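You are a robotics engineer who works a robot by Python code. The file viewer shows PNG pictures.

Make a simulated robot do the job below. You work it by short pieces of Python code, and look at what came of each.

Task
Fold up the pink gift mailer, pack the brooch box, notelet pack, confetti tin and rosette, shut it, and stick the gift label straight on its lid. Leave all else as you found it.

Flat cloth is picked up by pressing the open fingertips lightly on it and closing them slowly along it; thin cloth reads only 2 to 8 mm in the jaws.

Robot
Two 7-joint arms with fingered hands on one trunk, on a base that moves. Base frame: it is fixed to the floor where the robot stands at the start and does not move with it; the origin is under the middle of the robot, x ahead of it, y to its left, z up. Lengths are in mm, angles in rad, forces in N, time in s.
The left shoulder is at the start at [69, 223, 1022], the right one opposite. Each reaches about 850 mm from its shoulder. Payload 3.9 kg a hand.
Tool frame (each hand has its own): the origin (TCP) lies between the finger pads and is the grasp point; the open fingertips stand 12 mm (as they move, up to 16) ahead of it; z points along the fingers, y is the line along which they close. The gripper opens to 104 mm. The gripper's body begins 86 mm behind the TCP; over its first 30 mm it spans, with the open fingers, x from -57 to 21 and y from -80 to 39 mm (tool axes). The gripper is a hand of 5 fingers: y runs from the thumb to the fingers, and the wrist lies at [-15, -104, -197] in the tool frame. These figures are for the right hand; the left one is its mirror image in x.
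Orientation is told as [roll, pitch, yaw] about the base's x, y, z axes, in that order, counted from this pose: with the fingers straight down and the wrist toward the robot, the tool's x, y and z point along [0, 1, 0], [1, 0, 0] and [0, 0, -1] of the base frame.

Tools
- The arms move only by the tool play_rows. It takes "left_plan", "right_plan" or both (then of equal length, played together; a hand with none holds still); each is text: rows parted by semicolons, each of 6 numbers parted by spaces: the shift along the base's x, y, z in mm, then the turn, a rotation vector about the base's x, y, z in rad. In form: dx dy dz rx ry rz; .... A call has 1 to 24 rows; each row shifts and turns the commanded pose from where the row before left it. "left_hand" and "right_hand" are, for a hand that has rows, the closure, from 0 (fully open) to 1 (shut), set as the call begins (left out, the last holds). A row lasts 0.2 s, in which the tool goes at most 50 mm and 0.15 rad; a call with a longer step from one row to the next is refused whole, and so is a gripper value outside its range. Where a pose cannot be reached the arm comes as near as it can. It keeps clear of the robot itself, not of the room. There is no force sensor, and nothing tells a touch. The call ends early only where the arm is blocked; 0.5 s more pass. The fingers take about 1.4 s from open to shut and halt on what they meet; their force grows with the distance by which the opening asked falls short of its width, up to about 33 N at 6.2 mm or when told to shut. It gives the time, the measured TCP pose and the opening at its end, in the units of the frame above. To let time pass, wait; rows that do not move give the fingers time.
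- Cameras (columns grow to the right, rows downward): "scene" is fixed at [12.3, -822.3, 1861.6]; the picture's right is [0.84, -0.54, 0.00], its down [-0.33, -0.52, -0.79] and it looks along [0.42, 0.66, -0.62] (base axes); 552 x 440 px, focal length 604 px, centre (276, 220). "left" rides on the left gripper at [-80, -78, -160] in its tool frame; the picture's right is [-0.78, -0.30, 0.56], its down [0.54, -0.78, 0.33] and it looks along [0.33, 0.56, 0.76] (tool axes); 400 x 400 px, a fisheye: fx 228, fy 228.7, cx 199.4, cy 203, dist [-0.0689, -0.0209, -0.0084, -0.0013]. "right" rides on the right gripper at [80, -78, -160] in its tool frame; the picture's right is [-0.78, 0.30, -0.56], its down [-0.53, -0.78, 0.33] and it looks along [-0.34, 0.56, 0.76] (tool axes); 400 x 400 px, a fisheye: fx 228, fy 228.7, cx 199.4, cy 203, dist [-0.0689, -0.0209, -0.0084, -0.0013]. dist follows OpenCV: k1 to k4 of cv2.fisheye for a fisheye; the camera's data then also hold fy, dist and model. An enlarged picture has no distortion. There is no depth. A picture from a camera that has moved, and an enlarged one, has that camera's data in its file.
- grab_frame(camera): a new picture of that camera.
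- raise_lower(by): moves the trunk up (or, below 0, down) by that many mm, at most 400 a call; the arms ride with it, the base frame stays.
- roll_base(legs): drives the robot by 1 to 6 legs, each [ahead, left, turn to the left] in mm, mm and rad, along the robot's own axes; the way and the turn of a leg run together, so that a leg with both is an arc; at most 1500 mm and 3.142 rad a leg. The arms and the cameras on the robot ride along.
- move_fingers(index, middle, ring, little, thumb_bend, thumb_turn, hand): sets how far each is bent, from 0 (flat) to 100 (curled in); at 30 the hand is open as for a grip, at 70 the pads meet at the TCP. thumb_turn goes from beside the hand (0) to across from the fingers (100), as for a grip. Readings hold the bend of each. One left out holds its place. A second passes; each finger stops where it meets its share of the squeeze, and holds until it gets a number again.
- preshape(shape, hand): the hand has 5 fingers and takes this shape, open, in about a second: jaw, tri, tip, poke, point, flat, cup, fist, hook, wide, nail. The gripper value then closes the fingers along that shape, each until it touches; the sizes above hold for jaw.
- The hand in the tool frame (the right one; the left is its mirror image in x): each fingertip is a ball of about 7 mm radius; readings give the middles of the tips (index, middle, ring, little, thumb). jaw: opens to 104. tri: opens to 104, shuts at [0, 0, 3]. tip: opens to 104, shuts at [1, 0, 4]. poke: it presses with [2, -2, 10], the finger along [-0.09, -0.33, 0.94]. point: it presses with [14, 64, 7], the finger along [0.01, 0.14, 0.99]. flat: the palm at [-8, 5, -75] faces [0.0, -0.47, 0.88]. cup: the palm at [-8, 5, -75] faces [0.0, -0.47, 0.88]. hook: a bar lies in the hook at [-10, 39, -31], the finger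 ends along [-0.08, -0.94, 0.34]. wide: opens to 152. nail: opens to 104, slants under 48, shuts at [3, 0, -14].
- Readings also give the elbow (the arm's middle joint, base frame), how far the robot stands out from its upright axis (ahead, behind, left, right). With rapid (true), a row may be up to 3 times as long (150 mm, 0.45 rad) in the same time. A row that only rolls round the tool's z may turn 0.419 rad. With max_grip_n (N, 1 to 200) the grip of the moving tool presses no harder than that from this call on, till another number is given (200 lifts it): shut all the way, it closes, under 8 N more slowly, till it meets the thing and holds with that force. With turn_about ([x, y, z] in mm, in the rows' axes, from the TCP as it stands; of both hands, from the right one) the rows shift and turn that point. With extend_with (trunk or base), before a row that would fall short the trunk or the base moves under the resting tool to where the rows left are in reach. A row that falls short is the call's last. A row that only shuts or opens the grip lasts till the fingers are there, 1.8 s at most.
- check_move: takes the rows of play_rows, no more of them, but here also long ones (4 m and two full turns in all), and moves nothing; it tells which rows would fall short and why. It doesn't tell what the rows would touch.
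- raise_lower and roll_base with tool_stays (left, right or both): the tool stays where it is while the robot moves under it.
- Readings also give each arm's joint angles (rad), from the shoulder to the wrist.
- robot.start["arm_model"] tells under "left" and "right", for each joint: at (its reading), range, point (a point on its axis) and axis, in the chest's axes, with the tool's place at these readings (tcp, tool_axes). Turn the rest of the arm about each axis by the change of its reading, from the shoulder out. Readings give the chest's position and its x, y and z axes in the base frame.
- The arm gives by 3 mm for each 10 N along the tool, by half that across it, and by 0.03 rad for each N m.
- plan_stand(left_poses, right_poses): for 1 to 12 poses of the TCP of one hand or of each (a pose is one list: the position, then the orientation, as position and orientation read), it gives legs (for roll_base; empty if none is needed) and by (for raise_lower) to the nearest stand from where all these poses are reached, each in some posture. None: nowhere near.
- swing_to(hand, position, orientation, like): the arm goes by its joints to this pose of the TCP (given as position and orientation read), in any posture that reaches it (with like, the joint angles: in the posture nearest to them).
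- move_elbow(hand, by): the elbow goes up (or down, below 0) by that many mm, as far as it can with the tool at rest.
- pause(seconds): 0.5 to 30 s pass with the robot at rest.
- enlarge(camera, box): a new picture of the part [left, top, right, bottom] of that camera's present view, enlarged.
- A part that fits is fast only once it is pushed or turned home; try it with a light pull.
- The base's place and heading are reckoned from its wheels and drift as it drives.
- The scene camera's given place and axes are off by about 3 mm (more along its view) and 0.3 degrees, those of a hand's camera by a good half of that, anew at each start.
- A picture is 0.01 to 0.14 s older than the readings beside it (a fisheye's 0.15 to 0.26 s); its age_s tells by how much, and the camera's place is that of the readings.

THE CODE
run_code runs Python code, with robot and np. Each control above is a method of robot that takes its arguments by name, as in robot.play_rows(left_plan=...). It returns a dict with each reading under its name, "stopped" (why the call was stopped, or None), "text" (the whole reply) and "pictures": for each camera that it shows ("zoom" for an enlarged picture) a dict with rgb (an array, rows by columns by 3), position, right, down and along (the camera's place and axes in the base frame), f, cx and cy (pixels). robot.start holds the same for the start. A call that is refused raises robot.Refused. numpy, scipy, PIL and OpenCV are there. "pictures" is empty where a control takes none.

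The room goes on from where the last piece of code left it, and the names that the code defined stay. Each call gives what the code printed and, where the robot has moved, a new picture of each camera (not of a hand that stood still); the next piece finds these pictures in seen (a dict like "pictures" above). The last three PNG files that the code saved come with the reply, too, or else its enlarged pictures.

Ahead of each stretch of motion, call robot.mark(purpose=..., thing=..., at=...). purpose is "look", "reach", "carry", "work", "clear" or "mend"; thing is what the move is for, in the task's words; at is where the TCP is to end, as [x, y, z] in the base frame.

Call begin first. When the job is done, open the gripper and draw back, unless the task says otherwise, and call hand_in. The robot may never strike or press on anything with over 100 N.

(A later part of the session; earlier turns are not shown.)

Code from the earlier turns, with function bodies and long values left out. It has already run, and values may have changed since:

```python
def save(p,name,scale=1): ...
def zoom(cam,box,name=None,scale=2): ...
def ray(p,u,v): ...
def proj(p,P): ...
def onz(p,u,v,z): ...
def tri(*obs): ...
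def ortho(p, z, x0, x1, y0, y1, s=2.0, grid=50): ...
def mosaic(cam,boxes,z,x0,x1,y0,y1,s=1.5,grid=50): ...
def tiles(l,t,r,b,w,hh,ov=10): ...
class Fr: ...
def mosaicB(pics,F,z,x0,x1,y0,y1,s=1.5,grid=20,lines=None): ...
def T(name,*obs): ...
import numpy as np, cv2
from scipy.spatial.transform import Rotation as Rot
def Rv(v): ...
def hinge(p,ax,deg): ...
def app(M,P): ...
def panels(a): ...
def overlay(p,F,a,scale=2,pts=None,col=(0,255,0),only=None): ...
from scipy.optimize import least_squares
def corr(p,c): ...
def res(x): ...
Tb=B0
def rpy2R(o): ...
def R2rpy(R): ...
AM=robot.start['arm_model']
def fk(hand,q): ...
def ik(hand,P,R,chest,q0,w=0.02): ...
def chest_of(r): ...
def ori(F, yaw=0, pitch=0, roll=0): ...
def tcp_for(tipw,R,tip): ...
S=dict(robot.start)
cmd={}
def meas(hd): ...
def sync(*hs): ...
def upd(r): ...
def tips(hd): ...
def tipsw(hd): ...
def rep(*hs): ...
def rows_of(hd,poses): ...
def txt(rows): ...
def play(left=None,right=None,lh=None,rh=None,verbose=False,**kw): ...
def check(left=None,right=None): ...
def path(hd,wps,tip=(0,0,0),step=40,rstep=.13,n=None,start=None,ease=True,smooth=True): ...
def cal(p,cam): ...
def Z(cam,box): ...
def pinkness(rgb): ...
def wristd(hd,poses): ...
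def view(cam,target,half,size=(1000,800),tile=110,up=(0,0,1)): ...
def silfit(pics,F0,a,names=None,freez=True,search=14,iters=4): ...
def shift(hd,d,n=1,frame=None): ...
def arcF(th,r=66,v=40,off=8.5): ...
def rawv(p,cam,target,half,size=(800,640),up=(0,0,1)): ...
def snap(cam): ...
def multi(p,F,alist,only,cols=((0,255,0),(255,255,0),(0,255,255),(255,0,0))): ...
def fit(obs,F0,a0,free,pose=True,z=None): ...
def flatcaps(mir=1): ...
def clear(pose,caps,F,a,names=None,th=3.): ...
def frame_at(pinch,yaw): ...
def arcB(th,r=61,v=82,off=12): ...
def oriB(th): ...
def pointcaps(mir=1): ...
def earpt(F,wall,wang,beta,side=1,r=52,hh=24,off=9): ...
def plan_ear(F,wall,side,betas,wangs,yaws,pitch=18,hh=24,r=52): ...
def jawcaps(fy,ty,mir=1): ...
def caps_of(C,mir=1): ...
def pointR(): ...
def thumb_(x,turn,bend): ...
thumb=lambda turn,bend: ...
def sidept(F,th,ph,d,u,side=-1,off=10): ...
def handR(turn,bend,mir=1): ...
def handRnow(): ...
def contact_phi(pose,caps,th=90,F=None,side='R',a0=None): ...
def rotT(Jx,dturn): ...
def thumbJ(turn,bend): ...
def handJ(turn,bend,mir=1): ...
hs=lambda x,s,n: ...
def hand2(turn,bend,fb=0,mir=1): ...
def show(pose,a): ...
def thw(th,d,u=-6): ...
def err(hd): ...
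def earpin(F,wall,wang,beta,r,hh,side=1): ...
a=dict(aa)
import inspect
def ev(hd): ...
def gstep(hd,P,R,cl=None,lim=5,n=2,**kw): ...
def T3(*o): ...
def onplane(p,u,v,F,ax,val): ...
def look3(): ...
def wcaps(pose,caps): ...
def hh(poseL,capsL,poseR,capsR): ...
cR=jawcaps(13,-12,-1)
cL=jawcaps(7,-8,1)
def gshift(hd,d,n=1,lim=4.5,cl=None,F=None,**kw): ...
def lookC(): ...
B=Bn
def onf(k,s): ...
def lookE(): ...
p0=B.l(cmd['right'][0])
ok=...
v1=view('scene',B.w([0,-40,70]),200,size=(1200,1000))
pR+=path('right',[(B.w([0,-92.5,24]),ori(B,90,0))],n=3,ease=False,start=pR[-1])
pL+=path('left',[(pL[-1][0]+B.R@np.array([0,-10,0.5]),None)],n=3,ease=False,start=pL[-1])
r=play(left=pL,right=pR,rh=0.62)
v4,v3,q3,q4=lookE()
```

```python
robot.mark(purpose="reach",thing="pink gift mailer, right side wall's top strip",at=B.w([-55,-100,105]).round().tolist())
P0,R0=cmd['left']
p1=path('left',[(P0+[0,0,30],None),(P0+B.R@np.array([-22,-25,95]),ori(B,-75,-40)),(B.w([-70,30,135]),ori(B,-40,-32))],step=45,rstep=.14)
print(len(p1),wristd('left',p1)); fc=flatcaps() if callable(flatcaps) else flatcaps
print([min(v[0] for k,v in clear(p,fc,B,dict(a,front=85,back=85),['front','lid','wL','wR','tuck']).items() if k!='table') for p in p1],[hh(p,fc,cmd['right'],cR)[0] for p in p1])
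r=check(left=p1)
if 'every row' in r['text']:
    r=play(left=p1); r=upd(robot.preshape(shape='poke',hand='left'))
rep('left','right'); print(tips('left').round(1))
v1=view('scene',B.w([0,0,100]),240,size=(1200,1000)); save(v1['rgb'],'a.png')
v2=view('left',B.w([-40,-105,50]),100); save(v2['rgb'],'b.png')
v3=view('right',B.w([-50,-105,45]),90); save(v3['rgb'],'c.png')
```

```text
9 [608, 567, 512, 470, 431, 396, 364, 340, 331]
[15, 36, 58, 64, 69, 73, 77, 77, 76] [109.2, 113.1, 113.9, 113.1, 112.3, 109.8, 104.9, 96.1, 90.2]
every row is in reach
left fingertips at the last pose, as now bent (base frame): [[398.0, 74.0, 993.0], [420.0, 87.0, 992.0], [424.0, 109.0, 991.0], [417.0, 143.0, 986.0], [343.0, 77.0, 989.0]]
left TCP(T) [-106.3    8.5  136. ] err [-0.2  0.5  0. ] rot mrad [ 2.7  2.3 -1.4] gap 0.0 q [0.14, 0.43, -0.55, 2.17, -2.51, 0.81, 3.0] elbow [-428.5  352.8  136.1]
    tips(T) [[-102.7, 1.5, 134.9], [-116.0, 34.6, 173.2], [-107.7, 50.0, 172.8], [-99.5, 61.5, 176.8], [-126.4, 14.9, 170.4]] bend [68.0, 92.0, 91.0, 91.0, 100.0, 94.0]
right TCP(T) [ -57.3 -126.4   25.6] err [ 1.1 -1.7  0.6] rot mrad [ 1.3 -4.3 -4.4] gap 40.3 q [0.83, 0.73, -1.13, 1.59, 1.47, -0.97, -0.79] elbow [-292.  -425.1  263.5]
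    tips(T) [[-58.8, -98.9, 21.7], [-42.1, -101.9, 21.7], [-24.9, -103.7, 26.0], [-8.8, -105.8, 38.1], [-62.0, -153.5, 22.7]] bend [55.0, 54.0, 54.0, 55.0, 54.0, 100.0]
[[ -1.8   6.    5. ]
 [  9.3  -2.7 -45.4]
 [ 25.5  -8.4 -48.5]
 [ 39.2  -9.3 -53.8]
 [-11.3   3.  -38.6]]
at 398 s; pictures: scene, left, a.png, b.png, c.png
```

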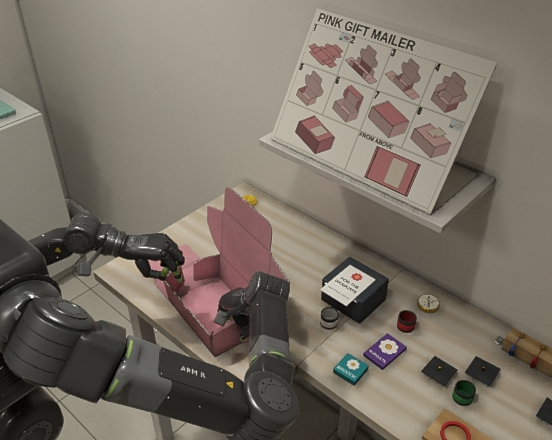

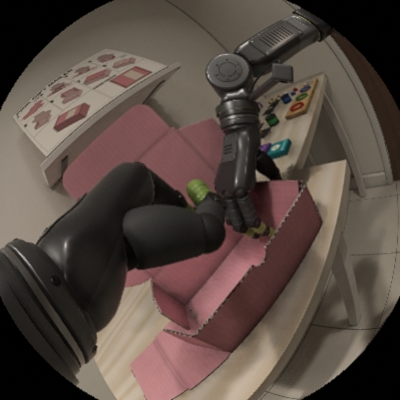

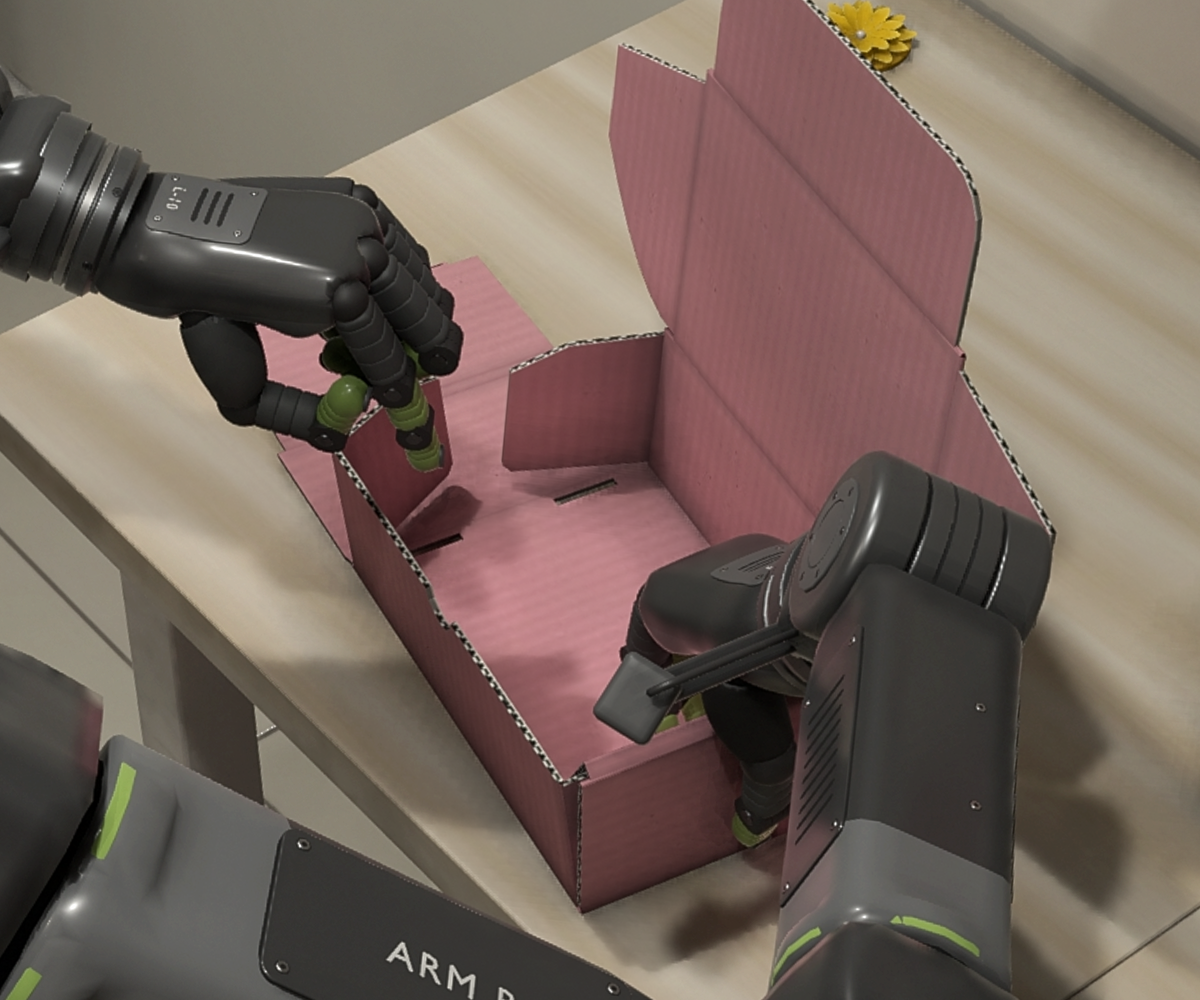

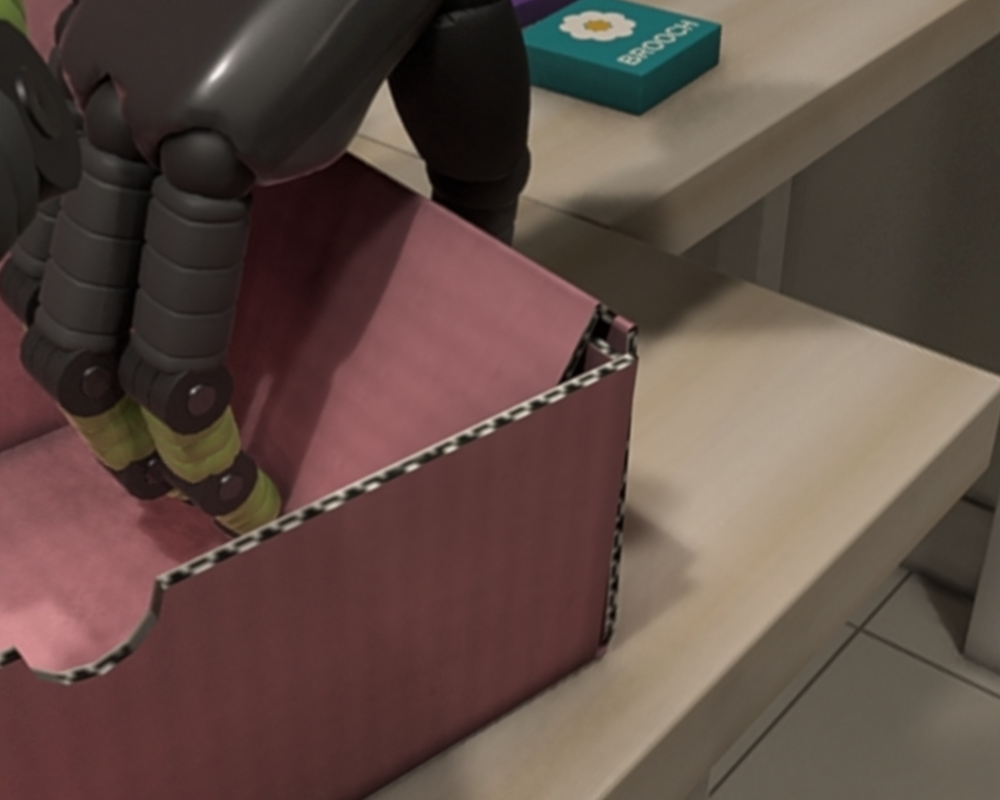

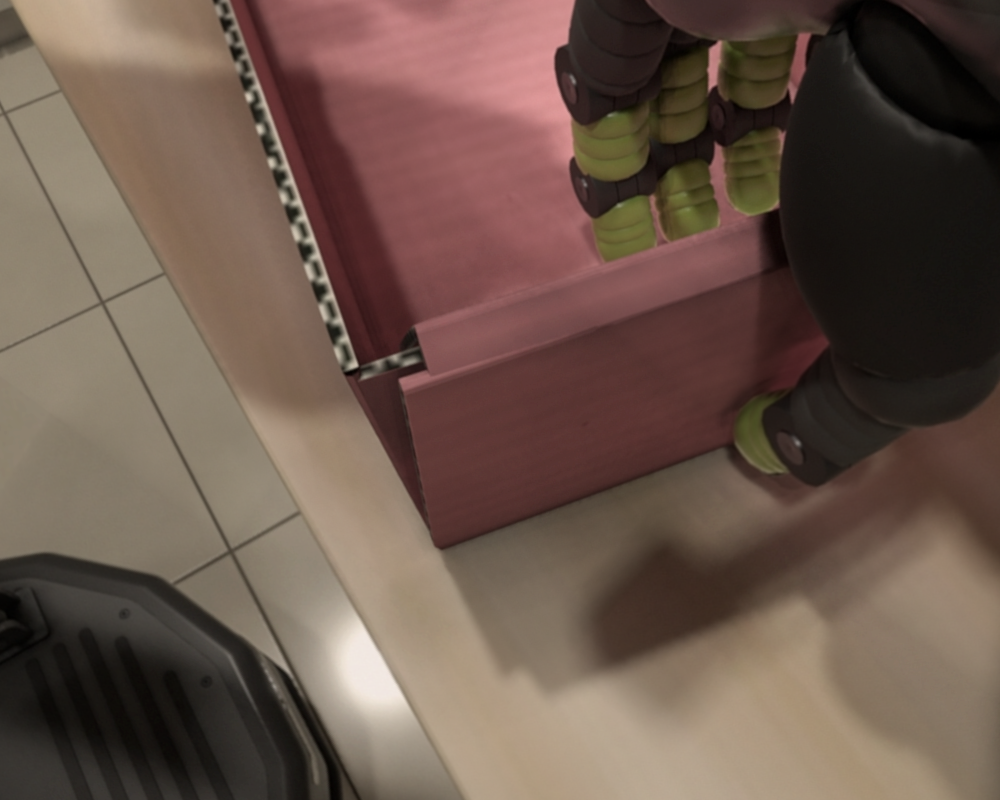

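```python
obs=[(v1,(650,463),'base',2),(v1,(339,457),'front',2),(v1,(477,257),'iL',2),(v1,(279,455),'sL',3),(v3,(440,546),'base',0),(v3,(350,372),'front',8),(v1,(582,909),'base',0),(v2,(603,654),'base',0),(v2,(632,360),'front',8),
(v1,(710,70),'lid',2),(v1,(961,347),'lid',3),(v1,(666,330),'back',2),(v1,(511,370),'ebL',3),(v1,(503,464),'ebL',2),(v1,(438,379),'efL',3),(v1,(452,466),'efL',2)]
Bn,aa=fit(obs,B,dict(a),['front','back','lid','efL','ebL'],z=783)
B=Bn; a.update(aa)
print('ridge',T3((v2,597,304),(v3,413,326)),'outer top',T3((v2,634,328),(v3,401,379)),'front top',T3((v2,634,360),(v3,348,372)),'base',T3((v2,604,655),(v3,440,546)))
print(B.l(tipsw('right')).round(0).tolist(),B.l(meas('right')[0]))
print([ (np.round(r_,2)) for r_ in AM['left']['range']])
PK=np.array([-1.8,6,5.])
for yaw,pit in [(0,-25),(-15,-25),(-25,-25),(-15,-32)]:
    R=ori(B,yaw,pit); P=tcp_for(B.w([-52,-102,90]),R,PK)
    pp=path('left',[(P+[0,0,30],R),(P-[0,0,10],R)])
    print(yaw,pit,hh((P,R),cL,cmd['right'],jawcaps(27,-28,-1))); r=check(left=pp)
```

```text
fit T [-36.9 -39.    1. ] yaw -11.58 {'front': 85.7, 'back': 84.8, 'ebL': 74.3, 'efL': 64.1, 'lid': -0.2, 'efR': 89.0, 'ebR': 89.0, 'sR': 90.0, 'iR': 168.0, 'sL': 0.3, 'iL': 0.0} res mm [1.1 6.3 0.4 0.5 2.  0.6 1.2 1.8 2.5 0.7 4.1 0.9 0.7 0.7 0.7 1.1]
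ridge (array([ -67.4, -105. ,   82.4]), array([0.2, 0.2])) outer top (array([ -71.5, -110. ,   77.6]), array([0.3, 0.3])) front top (array([ -77.7, -104.8,   75.8]), array([0.2, 0.2])) base (array([ -70.3, -108.1,   -3.8]), array([0.1, 0.1]))
[[-9.0, -63.0, 21.0], [8.0, -63.0, 21.0], [25.0, -61.0, 25.0], [41.0, -60.0, 37.0], [-2.0, -117.0, 22.0]] [ -2.4 -89.7  24.6]
[array([-1.1,  3. ]), array([-0.4,  2.6]), array([-2.6,  2.6]), array([0. , 2.5]), array([-2.9,  2.9]), array([-2.,  2.]), array([-3.,  3.])]
0 -25 (3.9, 21, 74)
left hand would fall short: row 2, 3, 4, 5, 6, 7 (row 2: joint 5, 7 at its end (1 is at the shoulder); short by 10.0 mm and 0.035 rad; another posture of the arm reaches the last pose; with extend_with the robot looks for a place from which the rows are in reach)
left fingertips at the last pose, as now bent (base frame): [[382.0, -9.0, 864.0], [351.0, 0.0, 907.0], [345.0, 16.0, 907.0], [341.0, 30.0, 911.0], [359.0, -19.0, 902.0]]
-15 -25 (4.3, 35, 73)
left hand would fall short: row 2, 3, 4, 5 (row 2: the arm would meet the robot's body; short by 17.0 mm and 0.035 rad; another posture of the arm reaches the last pose; with extend_with the robot looks for a place from which the rows are in reach)
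left fingertips at the last pose, as now bent (base frame): [[382.0, -9.0, 864.0], [355.0, 8.0, 907.0], [352.0, 24.0, 907.0], [352.0, 39.0, 911.0], [357.0, -13.0, 902.0]]
-25 -25 (2.5, 35, 73)
left hand would fall short: row 3, 4 (row 3: joint 5, 7 at its end (1 is at the shoulder); short by 36.0 mm and 0.087 rad; another posture of the arm reaches the last pose; with extend_with the robot looks for a place from which the rows are in reach)
left fingertips at the last pose, as now bent (base frame): [[382.0, -9.0, 864.0], [358.0, 12.0, 907.0], [359.0, 29.0, 907.0], [361.0, 43.0, 911.0], [357.0, -9.0, 902.0]]
-15 -32 (10.3, 33, 73)
left hand would fall short: row 2, 3, 4, 5 (row 2: the arm would meet the robot's body; short by 14.0 mm and 0.035 rad; another posture of the arm reaches the last pose; with extend_with the robot looks for a place from which the rows are in reach)
left fingertips at the last pose, as now bent (base frame): [[382.0, -9.0, 864.0], [350.0, 9.0, 903.0], [348.0, 25.0, 902.0], [347.0, 40.0, 906.0], [353.0, -12.0, 899.0]]
at 398 s; pictures: scene
```

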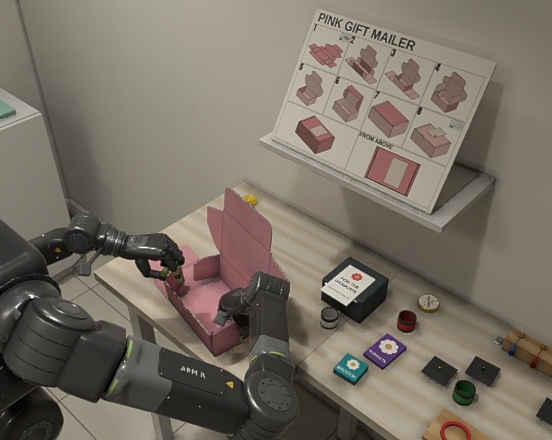

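```python
def fk(hd,q,S_=None):
    m=AM[hd]; cp,cR=chest_of(S_ or S); Rm=np.eye(3); t=np.zeros(3)
    for i in range(7):
        Ri=Rot.from_rotvec(np.array(m['axis'][i])*(q[i]-m['at'][i])).as_matrix(); p=np.array(m['point'][i],float)
        t=t+Rm@(p-Ri@p); Rm=Rm@Ri
    ta=np.array(m['tool_axes'],float)
    return cp+cR@(Rm@np.array(m['tcp'],float)+t), cR@Rm@ta.T
q=np.array(S['left_joint angles']); Pf,Rf=fk('left',q); print(Pf-meas('left')[0],Rot.from_matrix(Rf@meas('left')[1].T).magnitude())
def ik(hd,P,R,q0,w=0.02):
    lo=np.array([r_[0] for r_ in AM[hd]['range']]); hi=np.array([r_[1] for r_ in AM[hd]['range']])
    def f(q):
        p,r_=fk(hd,q); return np.r_[(p-P)/100,Rot.from_matrix(r_@R.T).as_rotvec()*2,(q-q0)*w]
    s=least_squares(f,np.clip(q0,lo+1e-3,hi-1e-3),bounds=(lo,hi)); return s.x,np.abs(s.fun[:6]).max()
RP=ori(B,-15,-32); Ph=tcp_for(B.w([-66,-55,140]),RP,PK)
q1_,e=ik('left',Ph,RP,np.array([0.2,0.3,-0.8,2.1,0.3,-1.0,0.1])); print(q1_.round(2),e)
for s in np.linspace(0,1,9):
    P,R=fk('left',q+(q1_-q)*s); print(round(s,2),B.l(P).round(),'cam',B.l(P+R@np.array([-80,-78,-160])).round(),min(v[0] for k,v in clear((P,R),cL,B,a,['front','lid','wL','wR','tuck','efL']).items() if k!='table'),hh((P,R),cL,cmd['right'],cR)[0])
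```

```text
[-1.6 -0.8  1.8] 0.004013365137482332
[ 0.  -0.  -0.8  2.1 -0.3 -1.   0.3] 0.00029470276855128624
0.0 [-79.  32. 137.] cam [-247.   63.  231.] 43 94.4
0.12 [-86. -23. 190.] cam [-263.   47.  234.] 95 96.7
0.25 [-86. -48. 249.] cam [-266.   27.  240.] 151 100.2
0.38 [-76. -44. 295.] cam [-259.    5.  250.] 148 127.8
0.5 [-57. -24. 314.] cam [-245.  -16.  262.] 136 145.8
0.62 [-37.  -3. 299.] cam [-227.  -33.  269.] 118 149.0
0.75 [-27.   3. 255.] cam [-215.  -49.  264.] 105 129.4
0.88 [-37. -14. 196.] cam [-217.  -69.  250.] 106 82.8
1.0 [-73. -51. 141.] cam [-240.  -89.  235.] 47 46.8
at 398 s; pictures: none, as the robot has not moved
```

```python
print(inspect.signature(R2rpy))
r=upd(robot.swing_to(hand='left',position=Ph.tolist(),orientation=list(map(float,R2rpy(RP))),like=[0.05,0.1,-0.8,2.1,-0.3,-1.0,0.3])); cmd['left']=(Ph,RP)
rep('left')
Pt=tcp_for(B.w([-52,-105,102]),RP,PK)
pp=path('left',[(Pt+[0,0,12]+B.R@np.array([-4,8,0]),RP),(Pt,RP)],step=30)
r=check(left=pp+[(Pt-[0,0,25],RP)])
if 'every row' in r['text'] and err('left')<5: r=play(left=pp)
print(ev('left'),B.l(tipsw('left')).round(1)[0])
def lookP():
    q1=view('left',B.w([-58,-105,82]),26,size=(700,700)); q3=view('right',B.w([-58,-105,82]),26,size=(700,700)); save(np.hstack([q1['rgb'],q3['rgb']]),'a.png')
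    v1=view('scene',B.w([-45,-100,75]),85); save(v1['rgb'],'b.png'); return q1,q3
q1,q3=lookP()
```

```text
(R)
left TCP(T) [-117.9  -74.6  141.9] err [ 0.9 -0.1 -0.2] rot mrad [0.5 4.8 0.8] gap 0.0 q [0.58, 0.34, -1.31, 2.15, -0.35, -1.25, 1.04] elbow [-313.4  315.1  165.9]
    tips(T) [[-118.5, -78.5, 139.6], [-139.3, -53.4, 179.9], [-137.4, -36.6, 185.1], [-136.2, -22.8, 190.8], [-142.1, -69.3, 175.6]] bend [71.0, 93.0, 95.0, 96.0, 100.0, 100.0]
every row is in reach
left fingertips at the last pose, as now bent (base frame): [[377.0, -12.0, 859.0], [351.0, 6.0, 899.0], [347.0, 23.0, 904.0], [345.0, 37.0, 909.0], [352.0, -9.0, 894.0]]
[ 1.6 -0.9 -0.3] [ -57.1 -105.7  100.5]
at 403 s; pictures: scene, left, a.png, b.png
```

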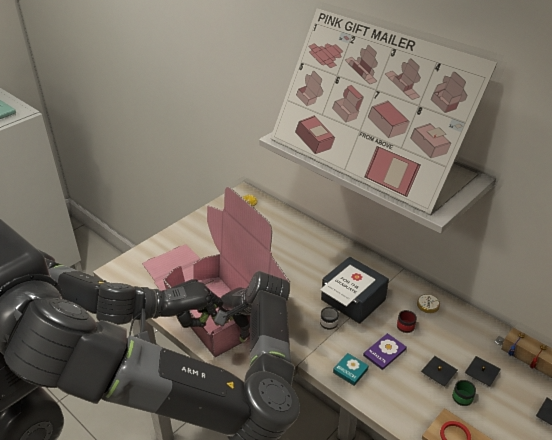

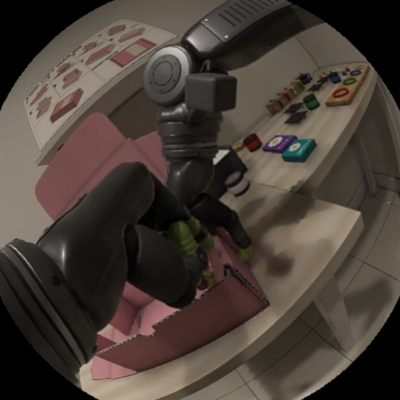

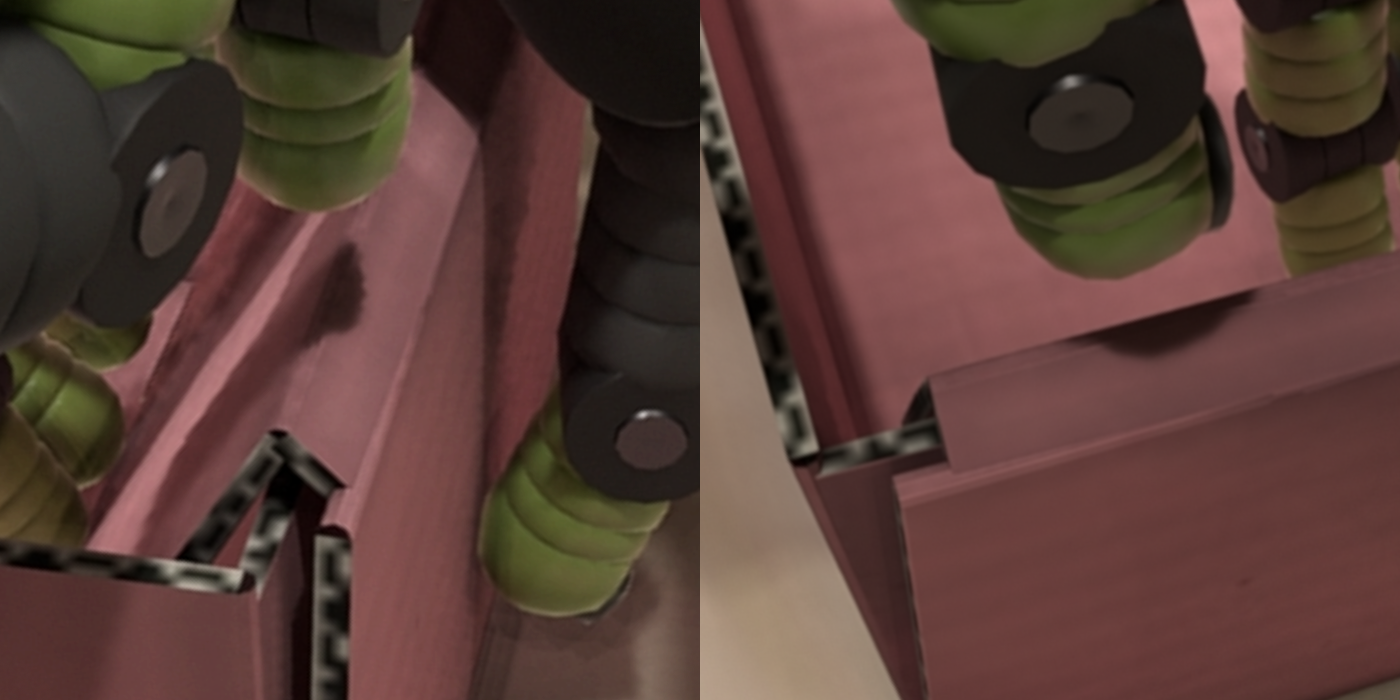

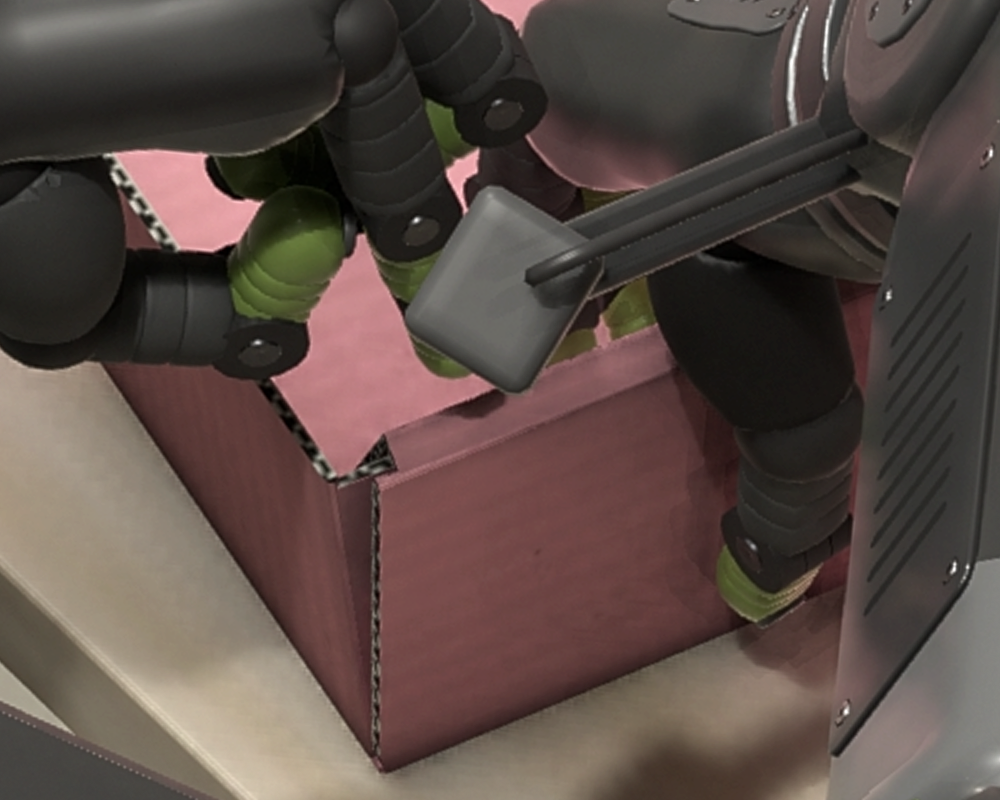

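```python
print('ridge',T3((q1,278,432),(q3,230,378)),'outer top',T3((q1,335,530),(q3,200,484)),'tip',T3((q1,325,130),(q3,403,180)))
print('ridge far',onplane(q1,392,150,B,2,82.5),onplane(q3,690,252,B,2,82.5))
print(B.l(q1['position']),B.l(q3['position']))
```

```text
ridge (array([ -66.6, -102.1,   79.5]), array([0.8, 0.8])) outer top (array([ -70.8, -107.2,   74.5]), array([0.9, 0.9])) tip (array([ -53.4, -102.5,   97.6]), array([0.3, 0.3]))
ridge far [ -29.4 -102.8   82.5] [ -30.4 -104.9   82.5]
[-223.7 -138.3  198. ] [ -79.4 -169.9  184.8]
at 403 s; pictures: none, as the robot has not moved
```

```python
robot.mark(purpose="work",thing="pink gift mailer, flatten right side wall's top strip",at=B.w([-55,-104,80]).round().tolist())
ok=gshift('left',[2,-1,-14],n=2,lim=6)
if ok: ok=gshift('left',[0,0,-4],n=1,lim=6)
print('R',ev('right'))
q1,q3=lookP()
```

```text
left t None err [ 1.5 -1.6  1.1] gap 0.0 bend [71.0, 93.0, 95.0, 96.0, 100.0, 100.0] tips [[-55.0, -107.0, 88.0], [-81.0, -87.0, 128.0], [-80.0, -103.0, 124.0]]
left t None err [ 0.4 -1.2  4.1] gap 0.0 bend [70.0, 93.0, 95.0, 96.0, 100.0, 100.0] tips [[-53.0, -106.0, 88.0], [-82.0, -87.0, 127.0], [-81.0, -103.0, 123.0]]
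R [ 0.3 -1.3  1.7]
at 405 s; pictures: scene, left, a.png, b.png
```

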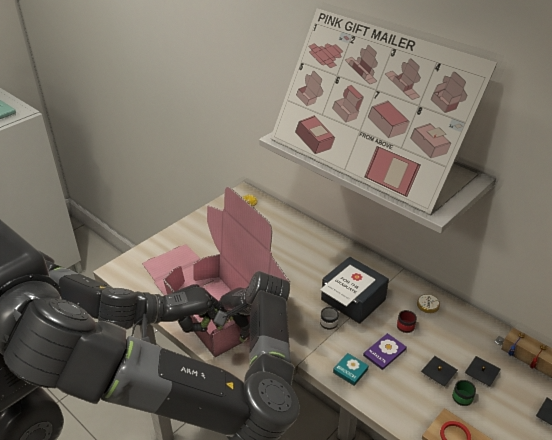

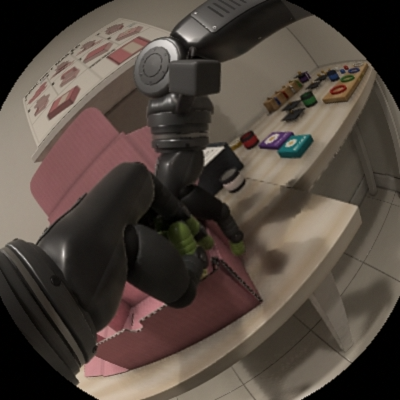

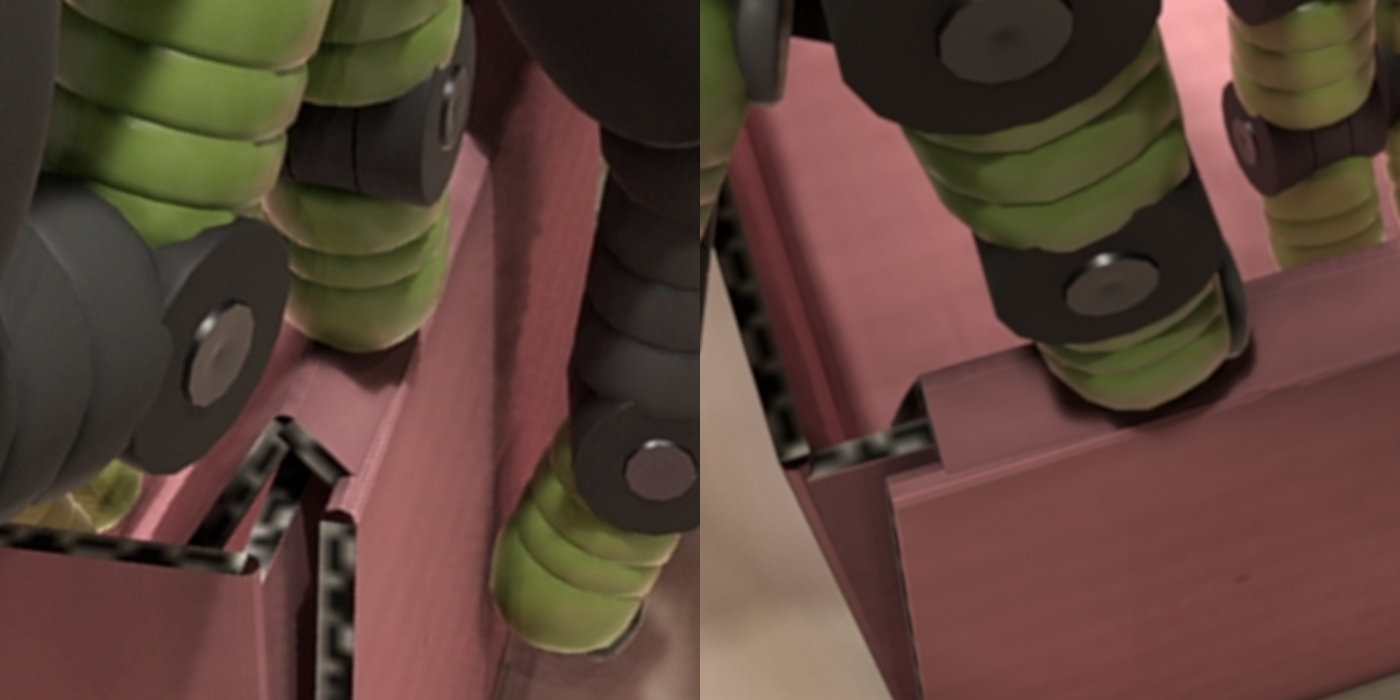

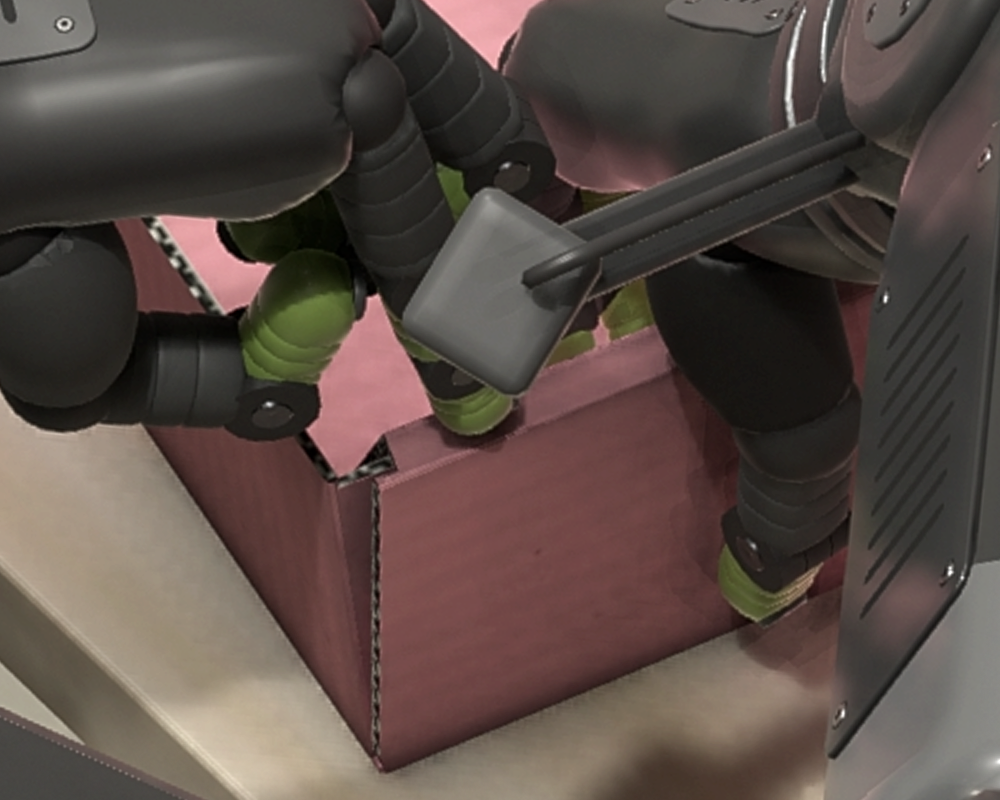

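```python
ok=gshift('left',[-1,1,-4.5],n=2,lim=10)
print('R',ev('right'))
q1,q3=lookP()
```

```text
left t None err [-0.9 -2.2  6.4] gap 0.0 bend [70.0, 93.0, 95.0, 96.0, 100.0, 100.0] tips [[-54.0, -107.0, 85.0], [-84.0, -87.0, 125.0], [-84.0, -103.0, 120.0]]
R [-0.2 -1.1  1.7]
at 406 s; pictures: scene, a.png, b.png
```

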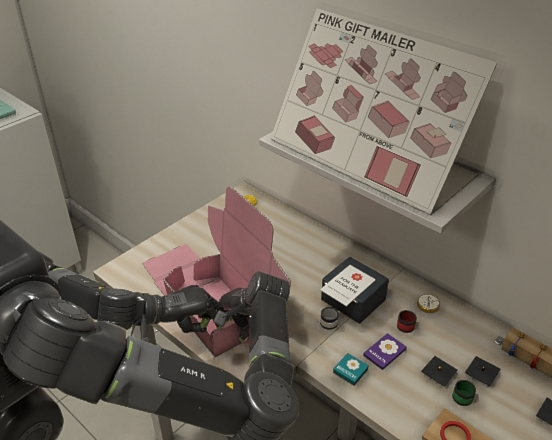

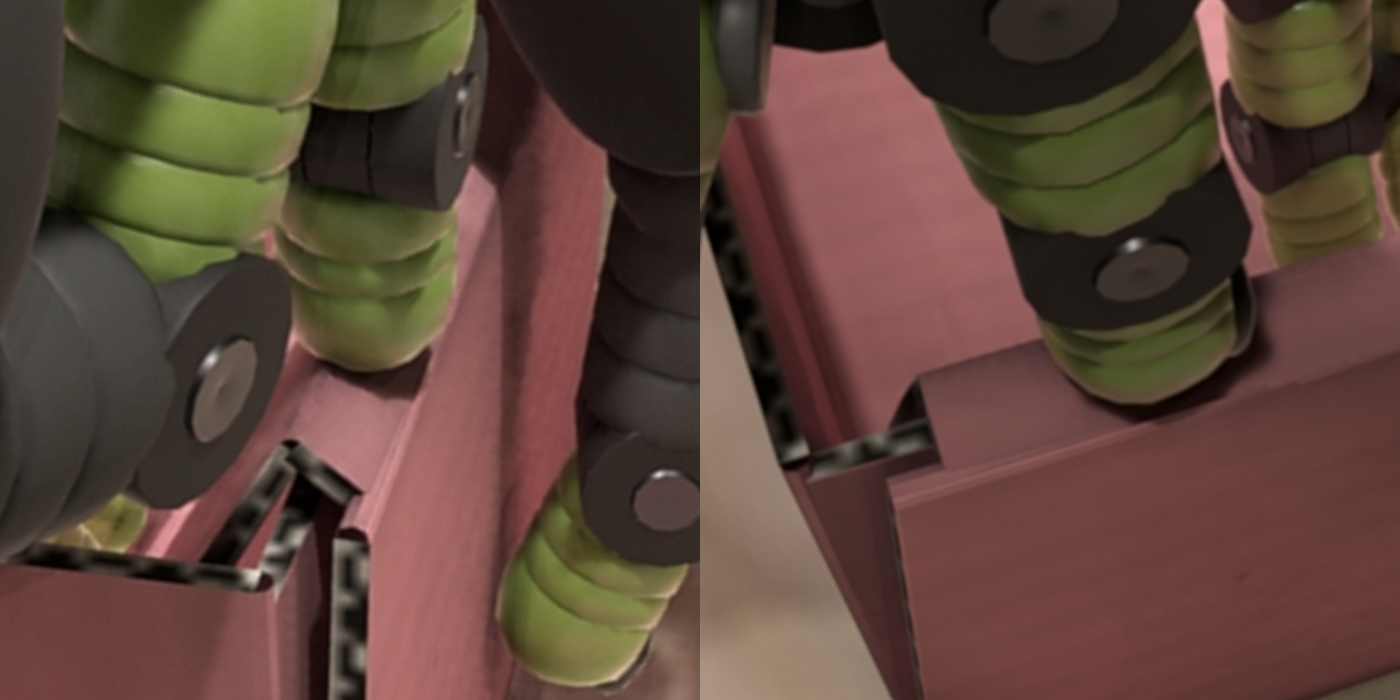

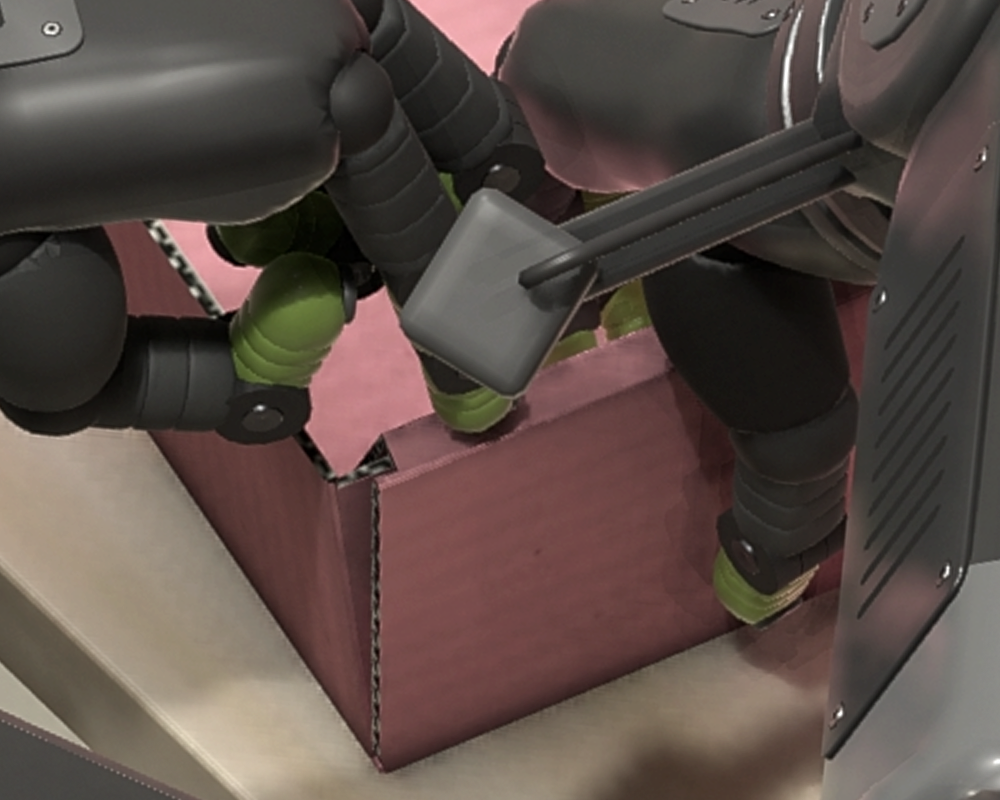

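```python
ok=gstep('right',B.w([-2,-95,23]),ori(B,90,1),0.72,n=3,max_grip_n=12)
print('L',ev('left'),B.l(tipsw('left')).round(1)[0])
q1,q3=lookP()
```

```text
right t None err [ 0.9 -0.2  1.7] gap 21.0 bend [65.0, 63.0, 64.0, 66.0, 62.0, 100.0] tips [[-7.0, -80.0, 21.0], [10.0, -78.0, 21.0], [-1.0, -111.0, 23.0]]
L [ 1.2 -0.2  7.1] [ -55.  -103.4   84.9]
at 407 s; pictures: scene, right, a.png, b.png
```

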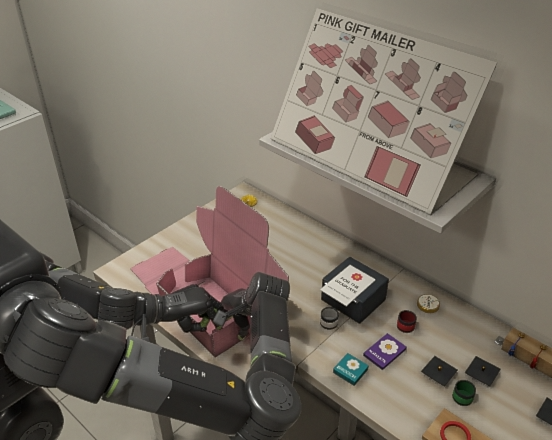

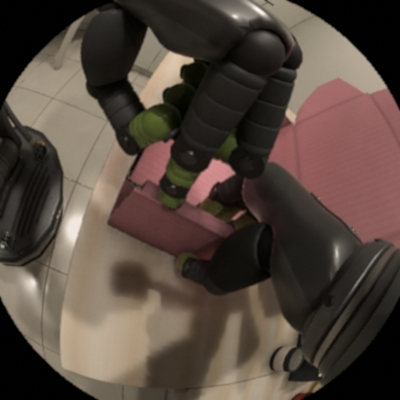

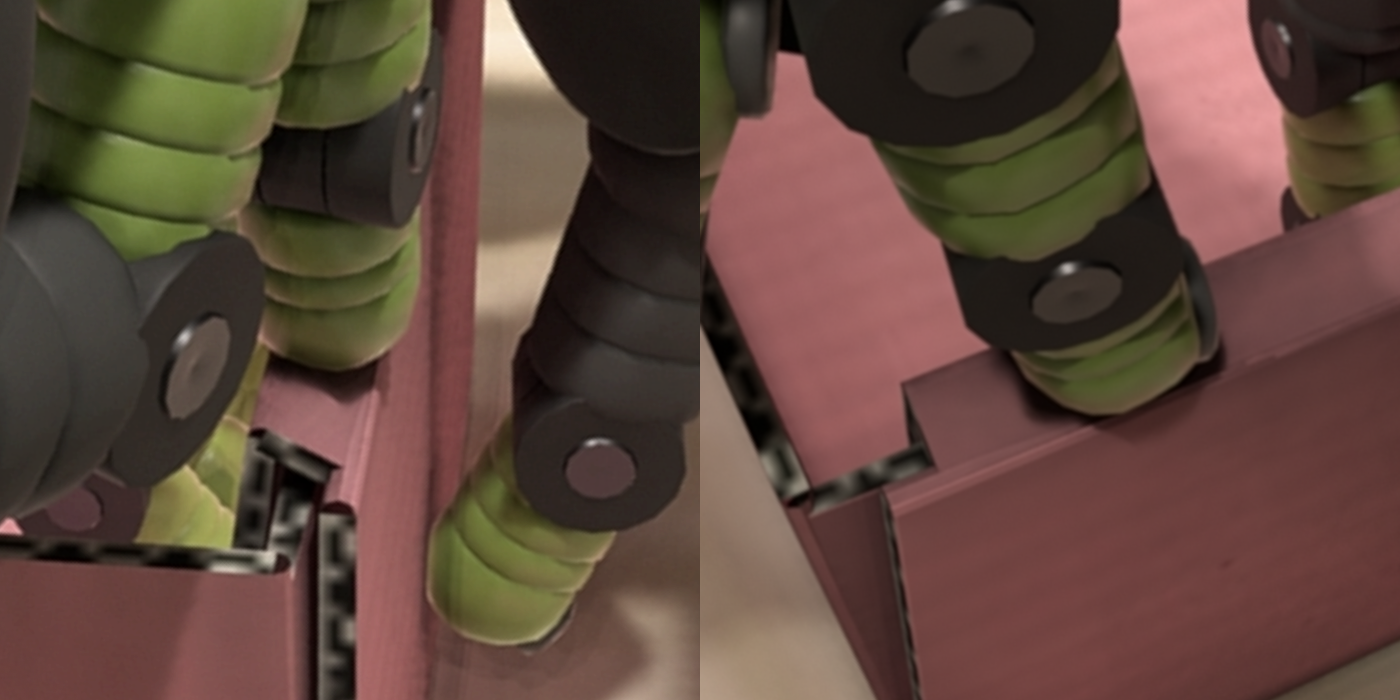

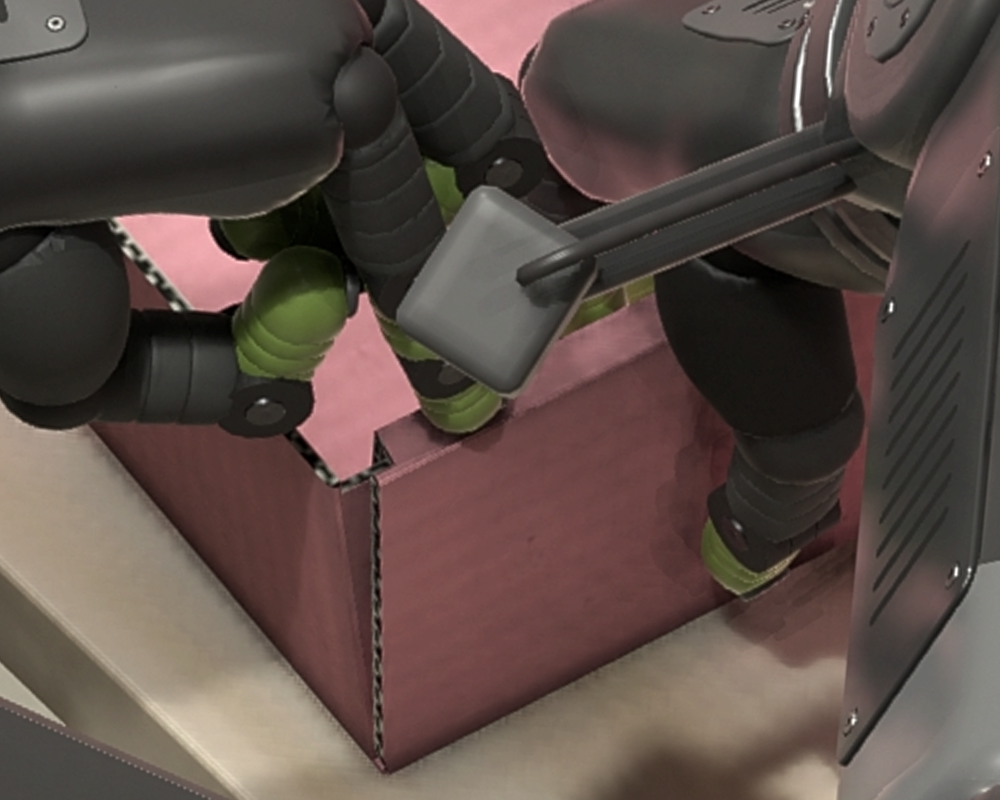

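```python
z1=view('left',B.w([-68,-104,77]),11,size=(700,700)); z3=view('right',B.w([-68,-104,77]),11,size=(700,700)); save(np.hstack([z1['rgb'],z3['rgb']]),'a.png')
print('ridge',T3((q1,254,430),(q3,203,383)),'outer top',T3((q1,337,503),(q3,187,494)))
v1=view('scene',B.w([0,0,100]),240,size=(1200,1000)); save(v1['rgb'],'b.png')
v2=view('left',B.w([-40,-105,40]),80); save(v2['rgb'],'c.png')
```

```text
ridge (array([ -68.6, -101.2,   80.1]), array([1.3, 1.3])) outer top (array([ -72.2, -108.1,   77.1]), array([1.4, 1.4]))
at 407 s; pictures: a.png, b.png, c.png
```

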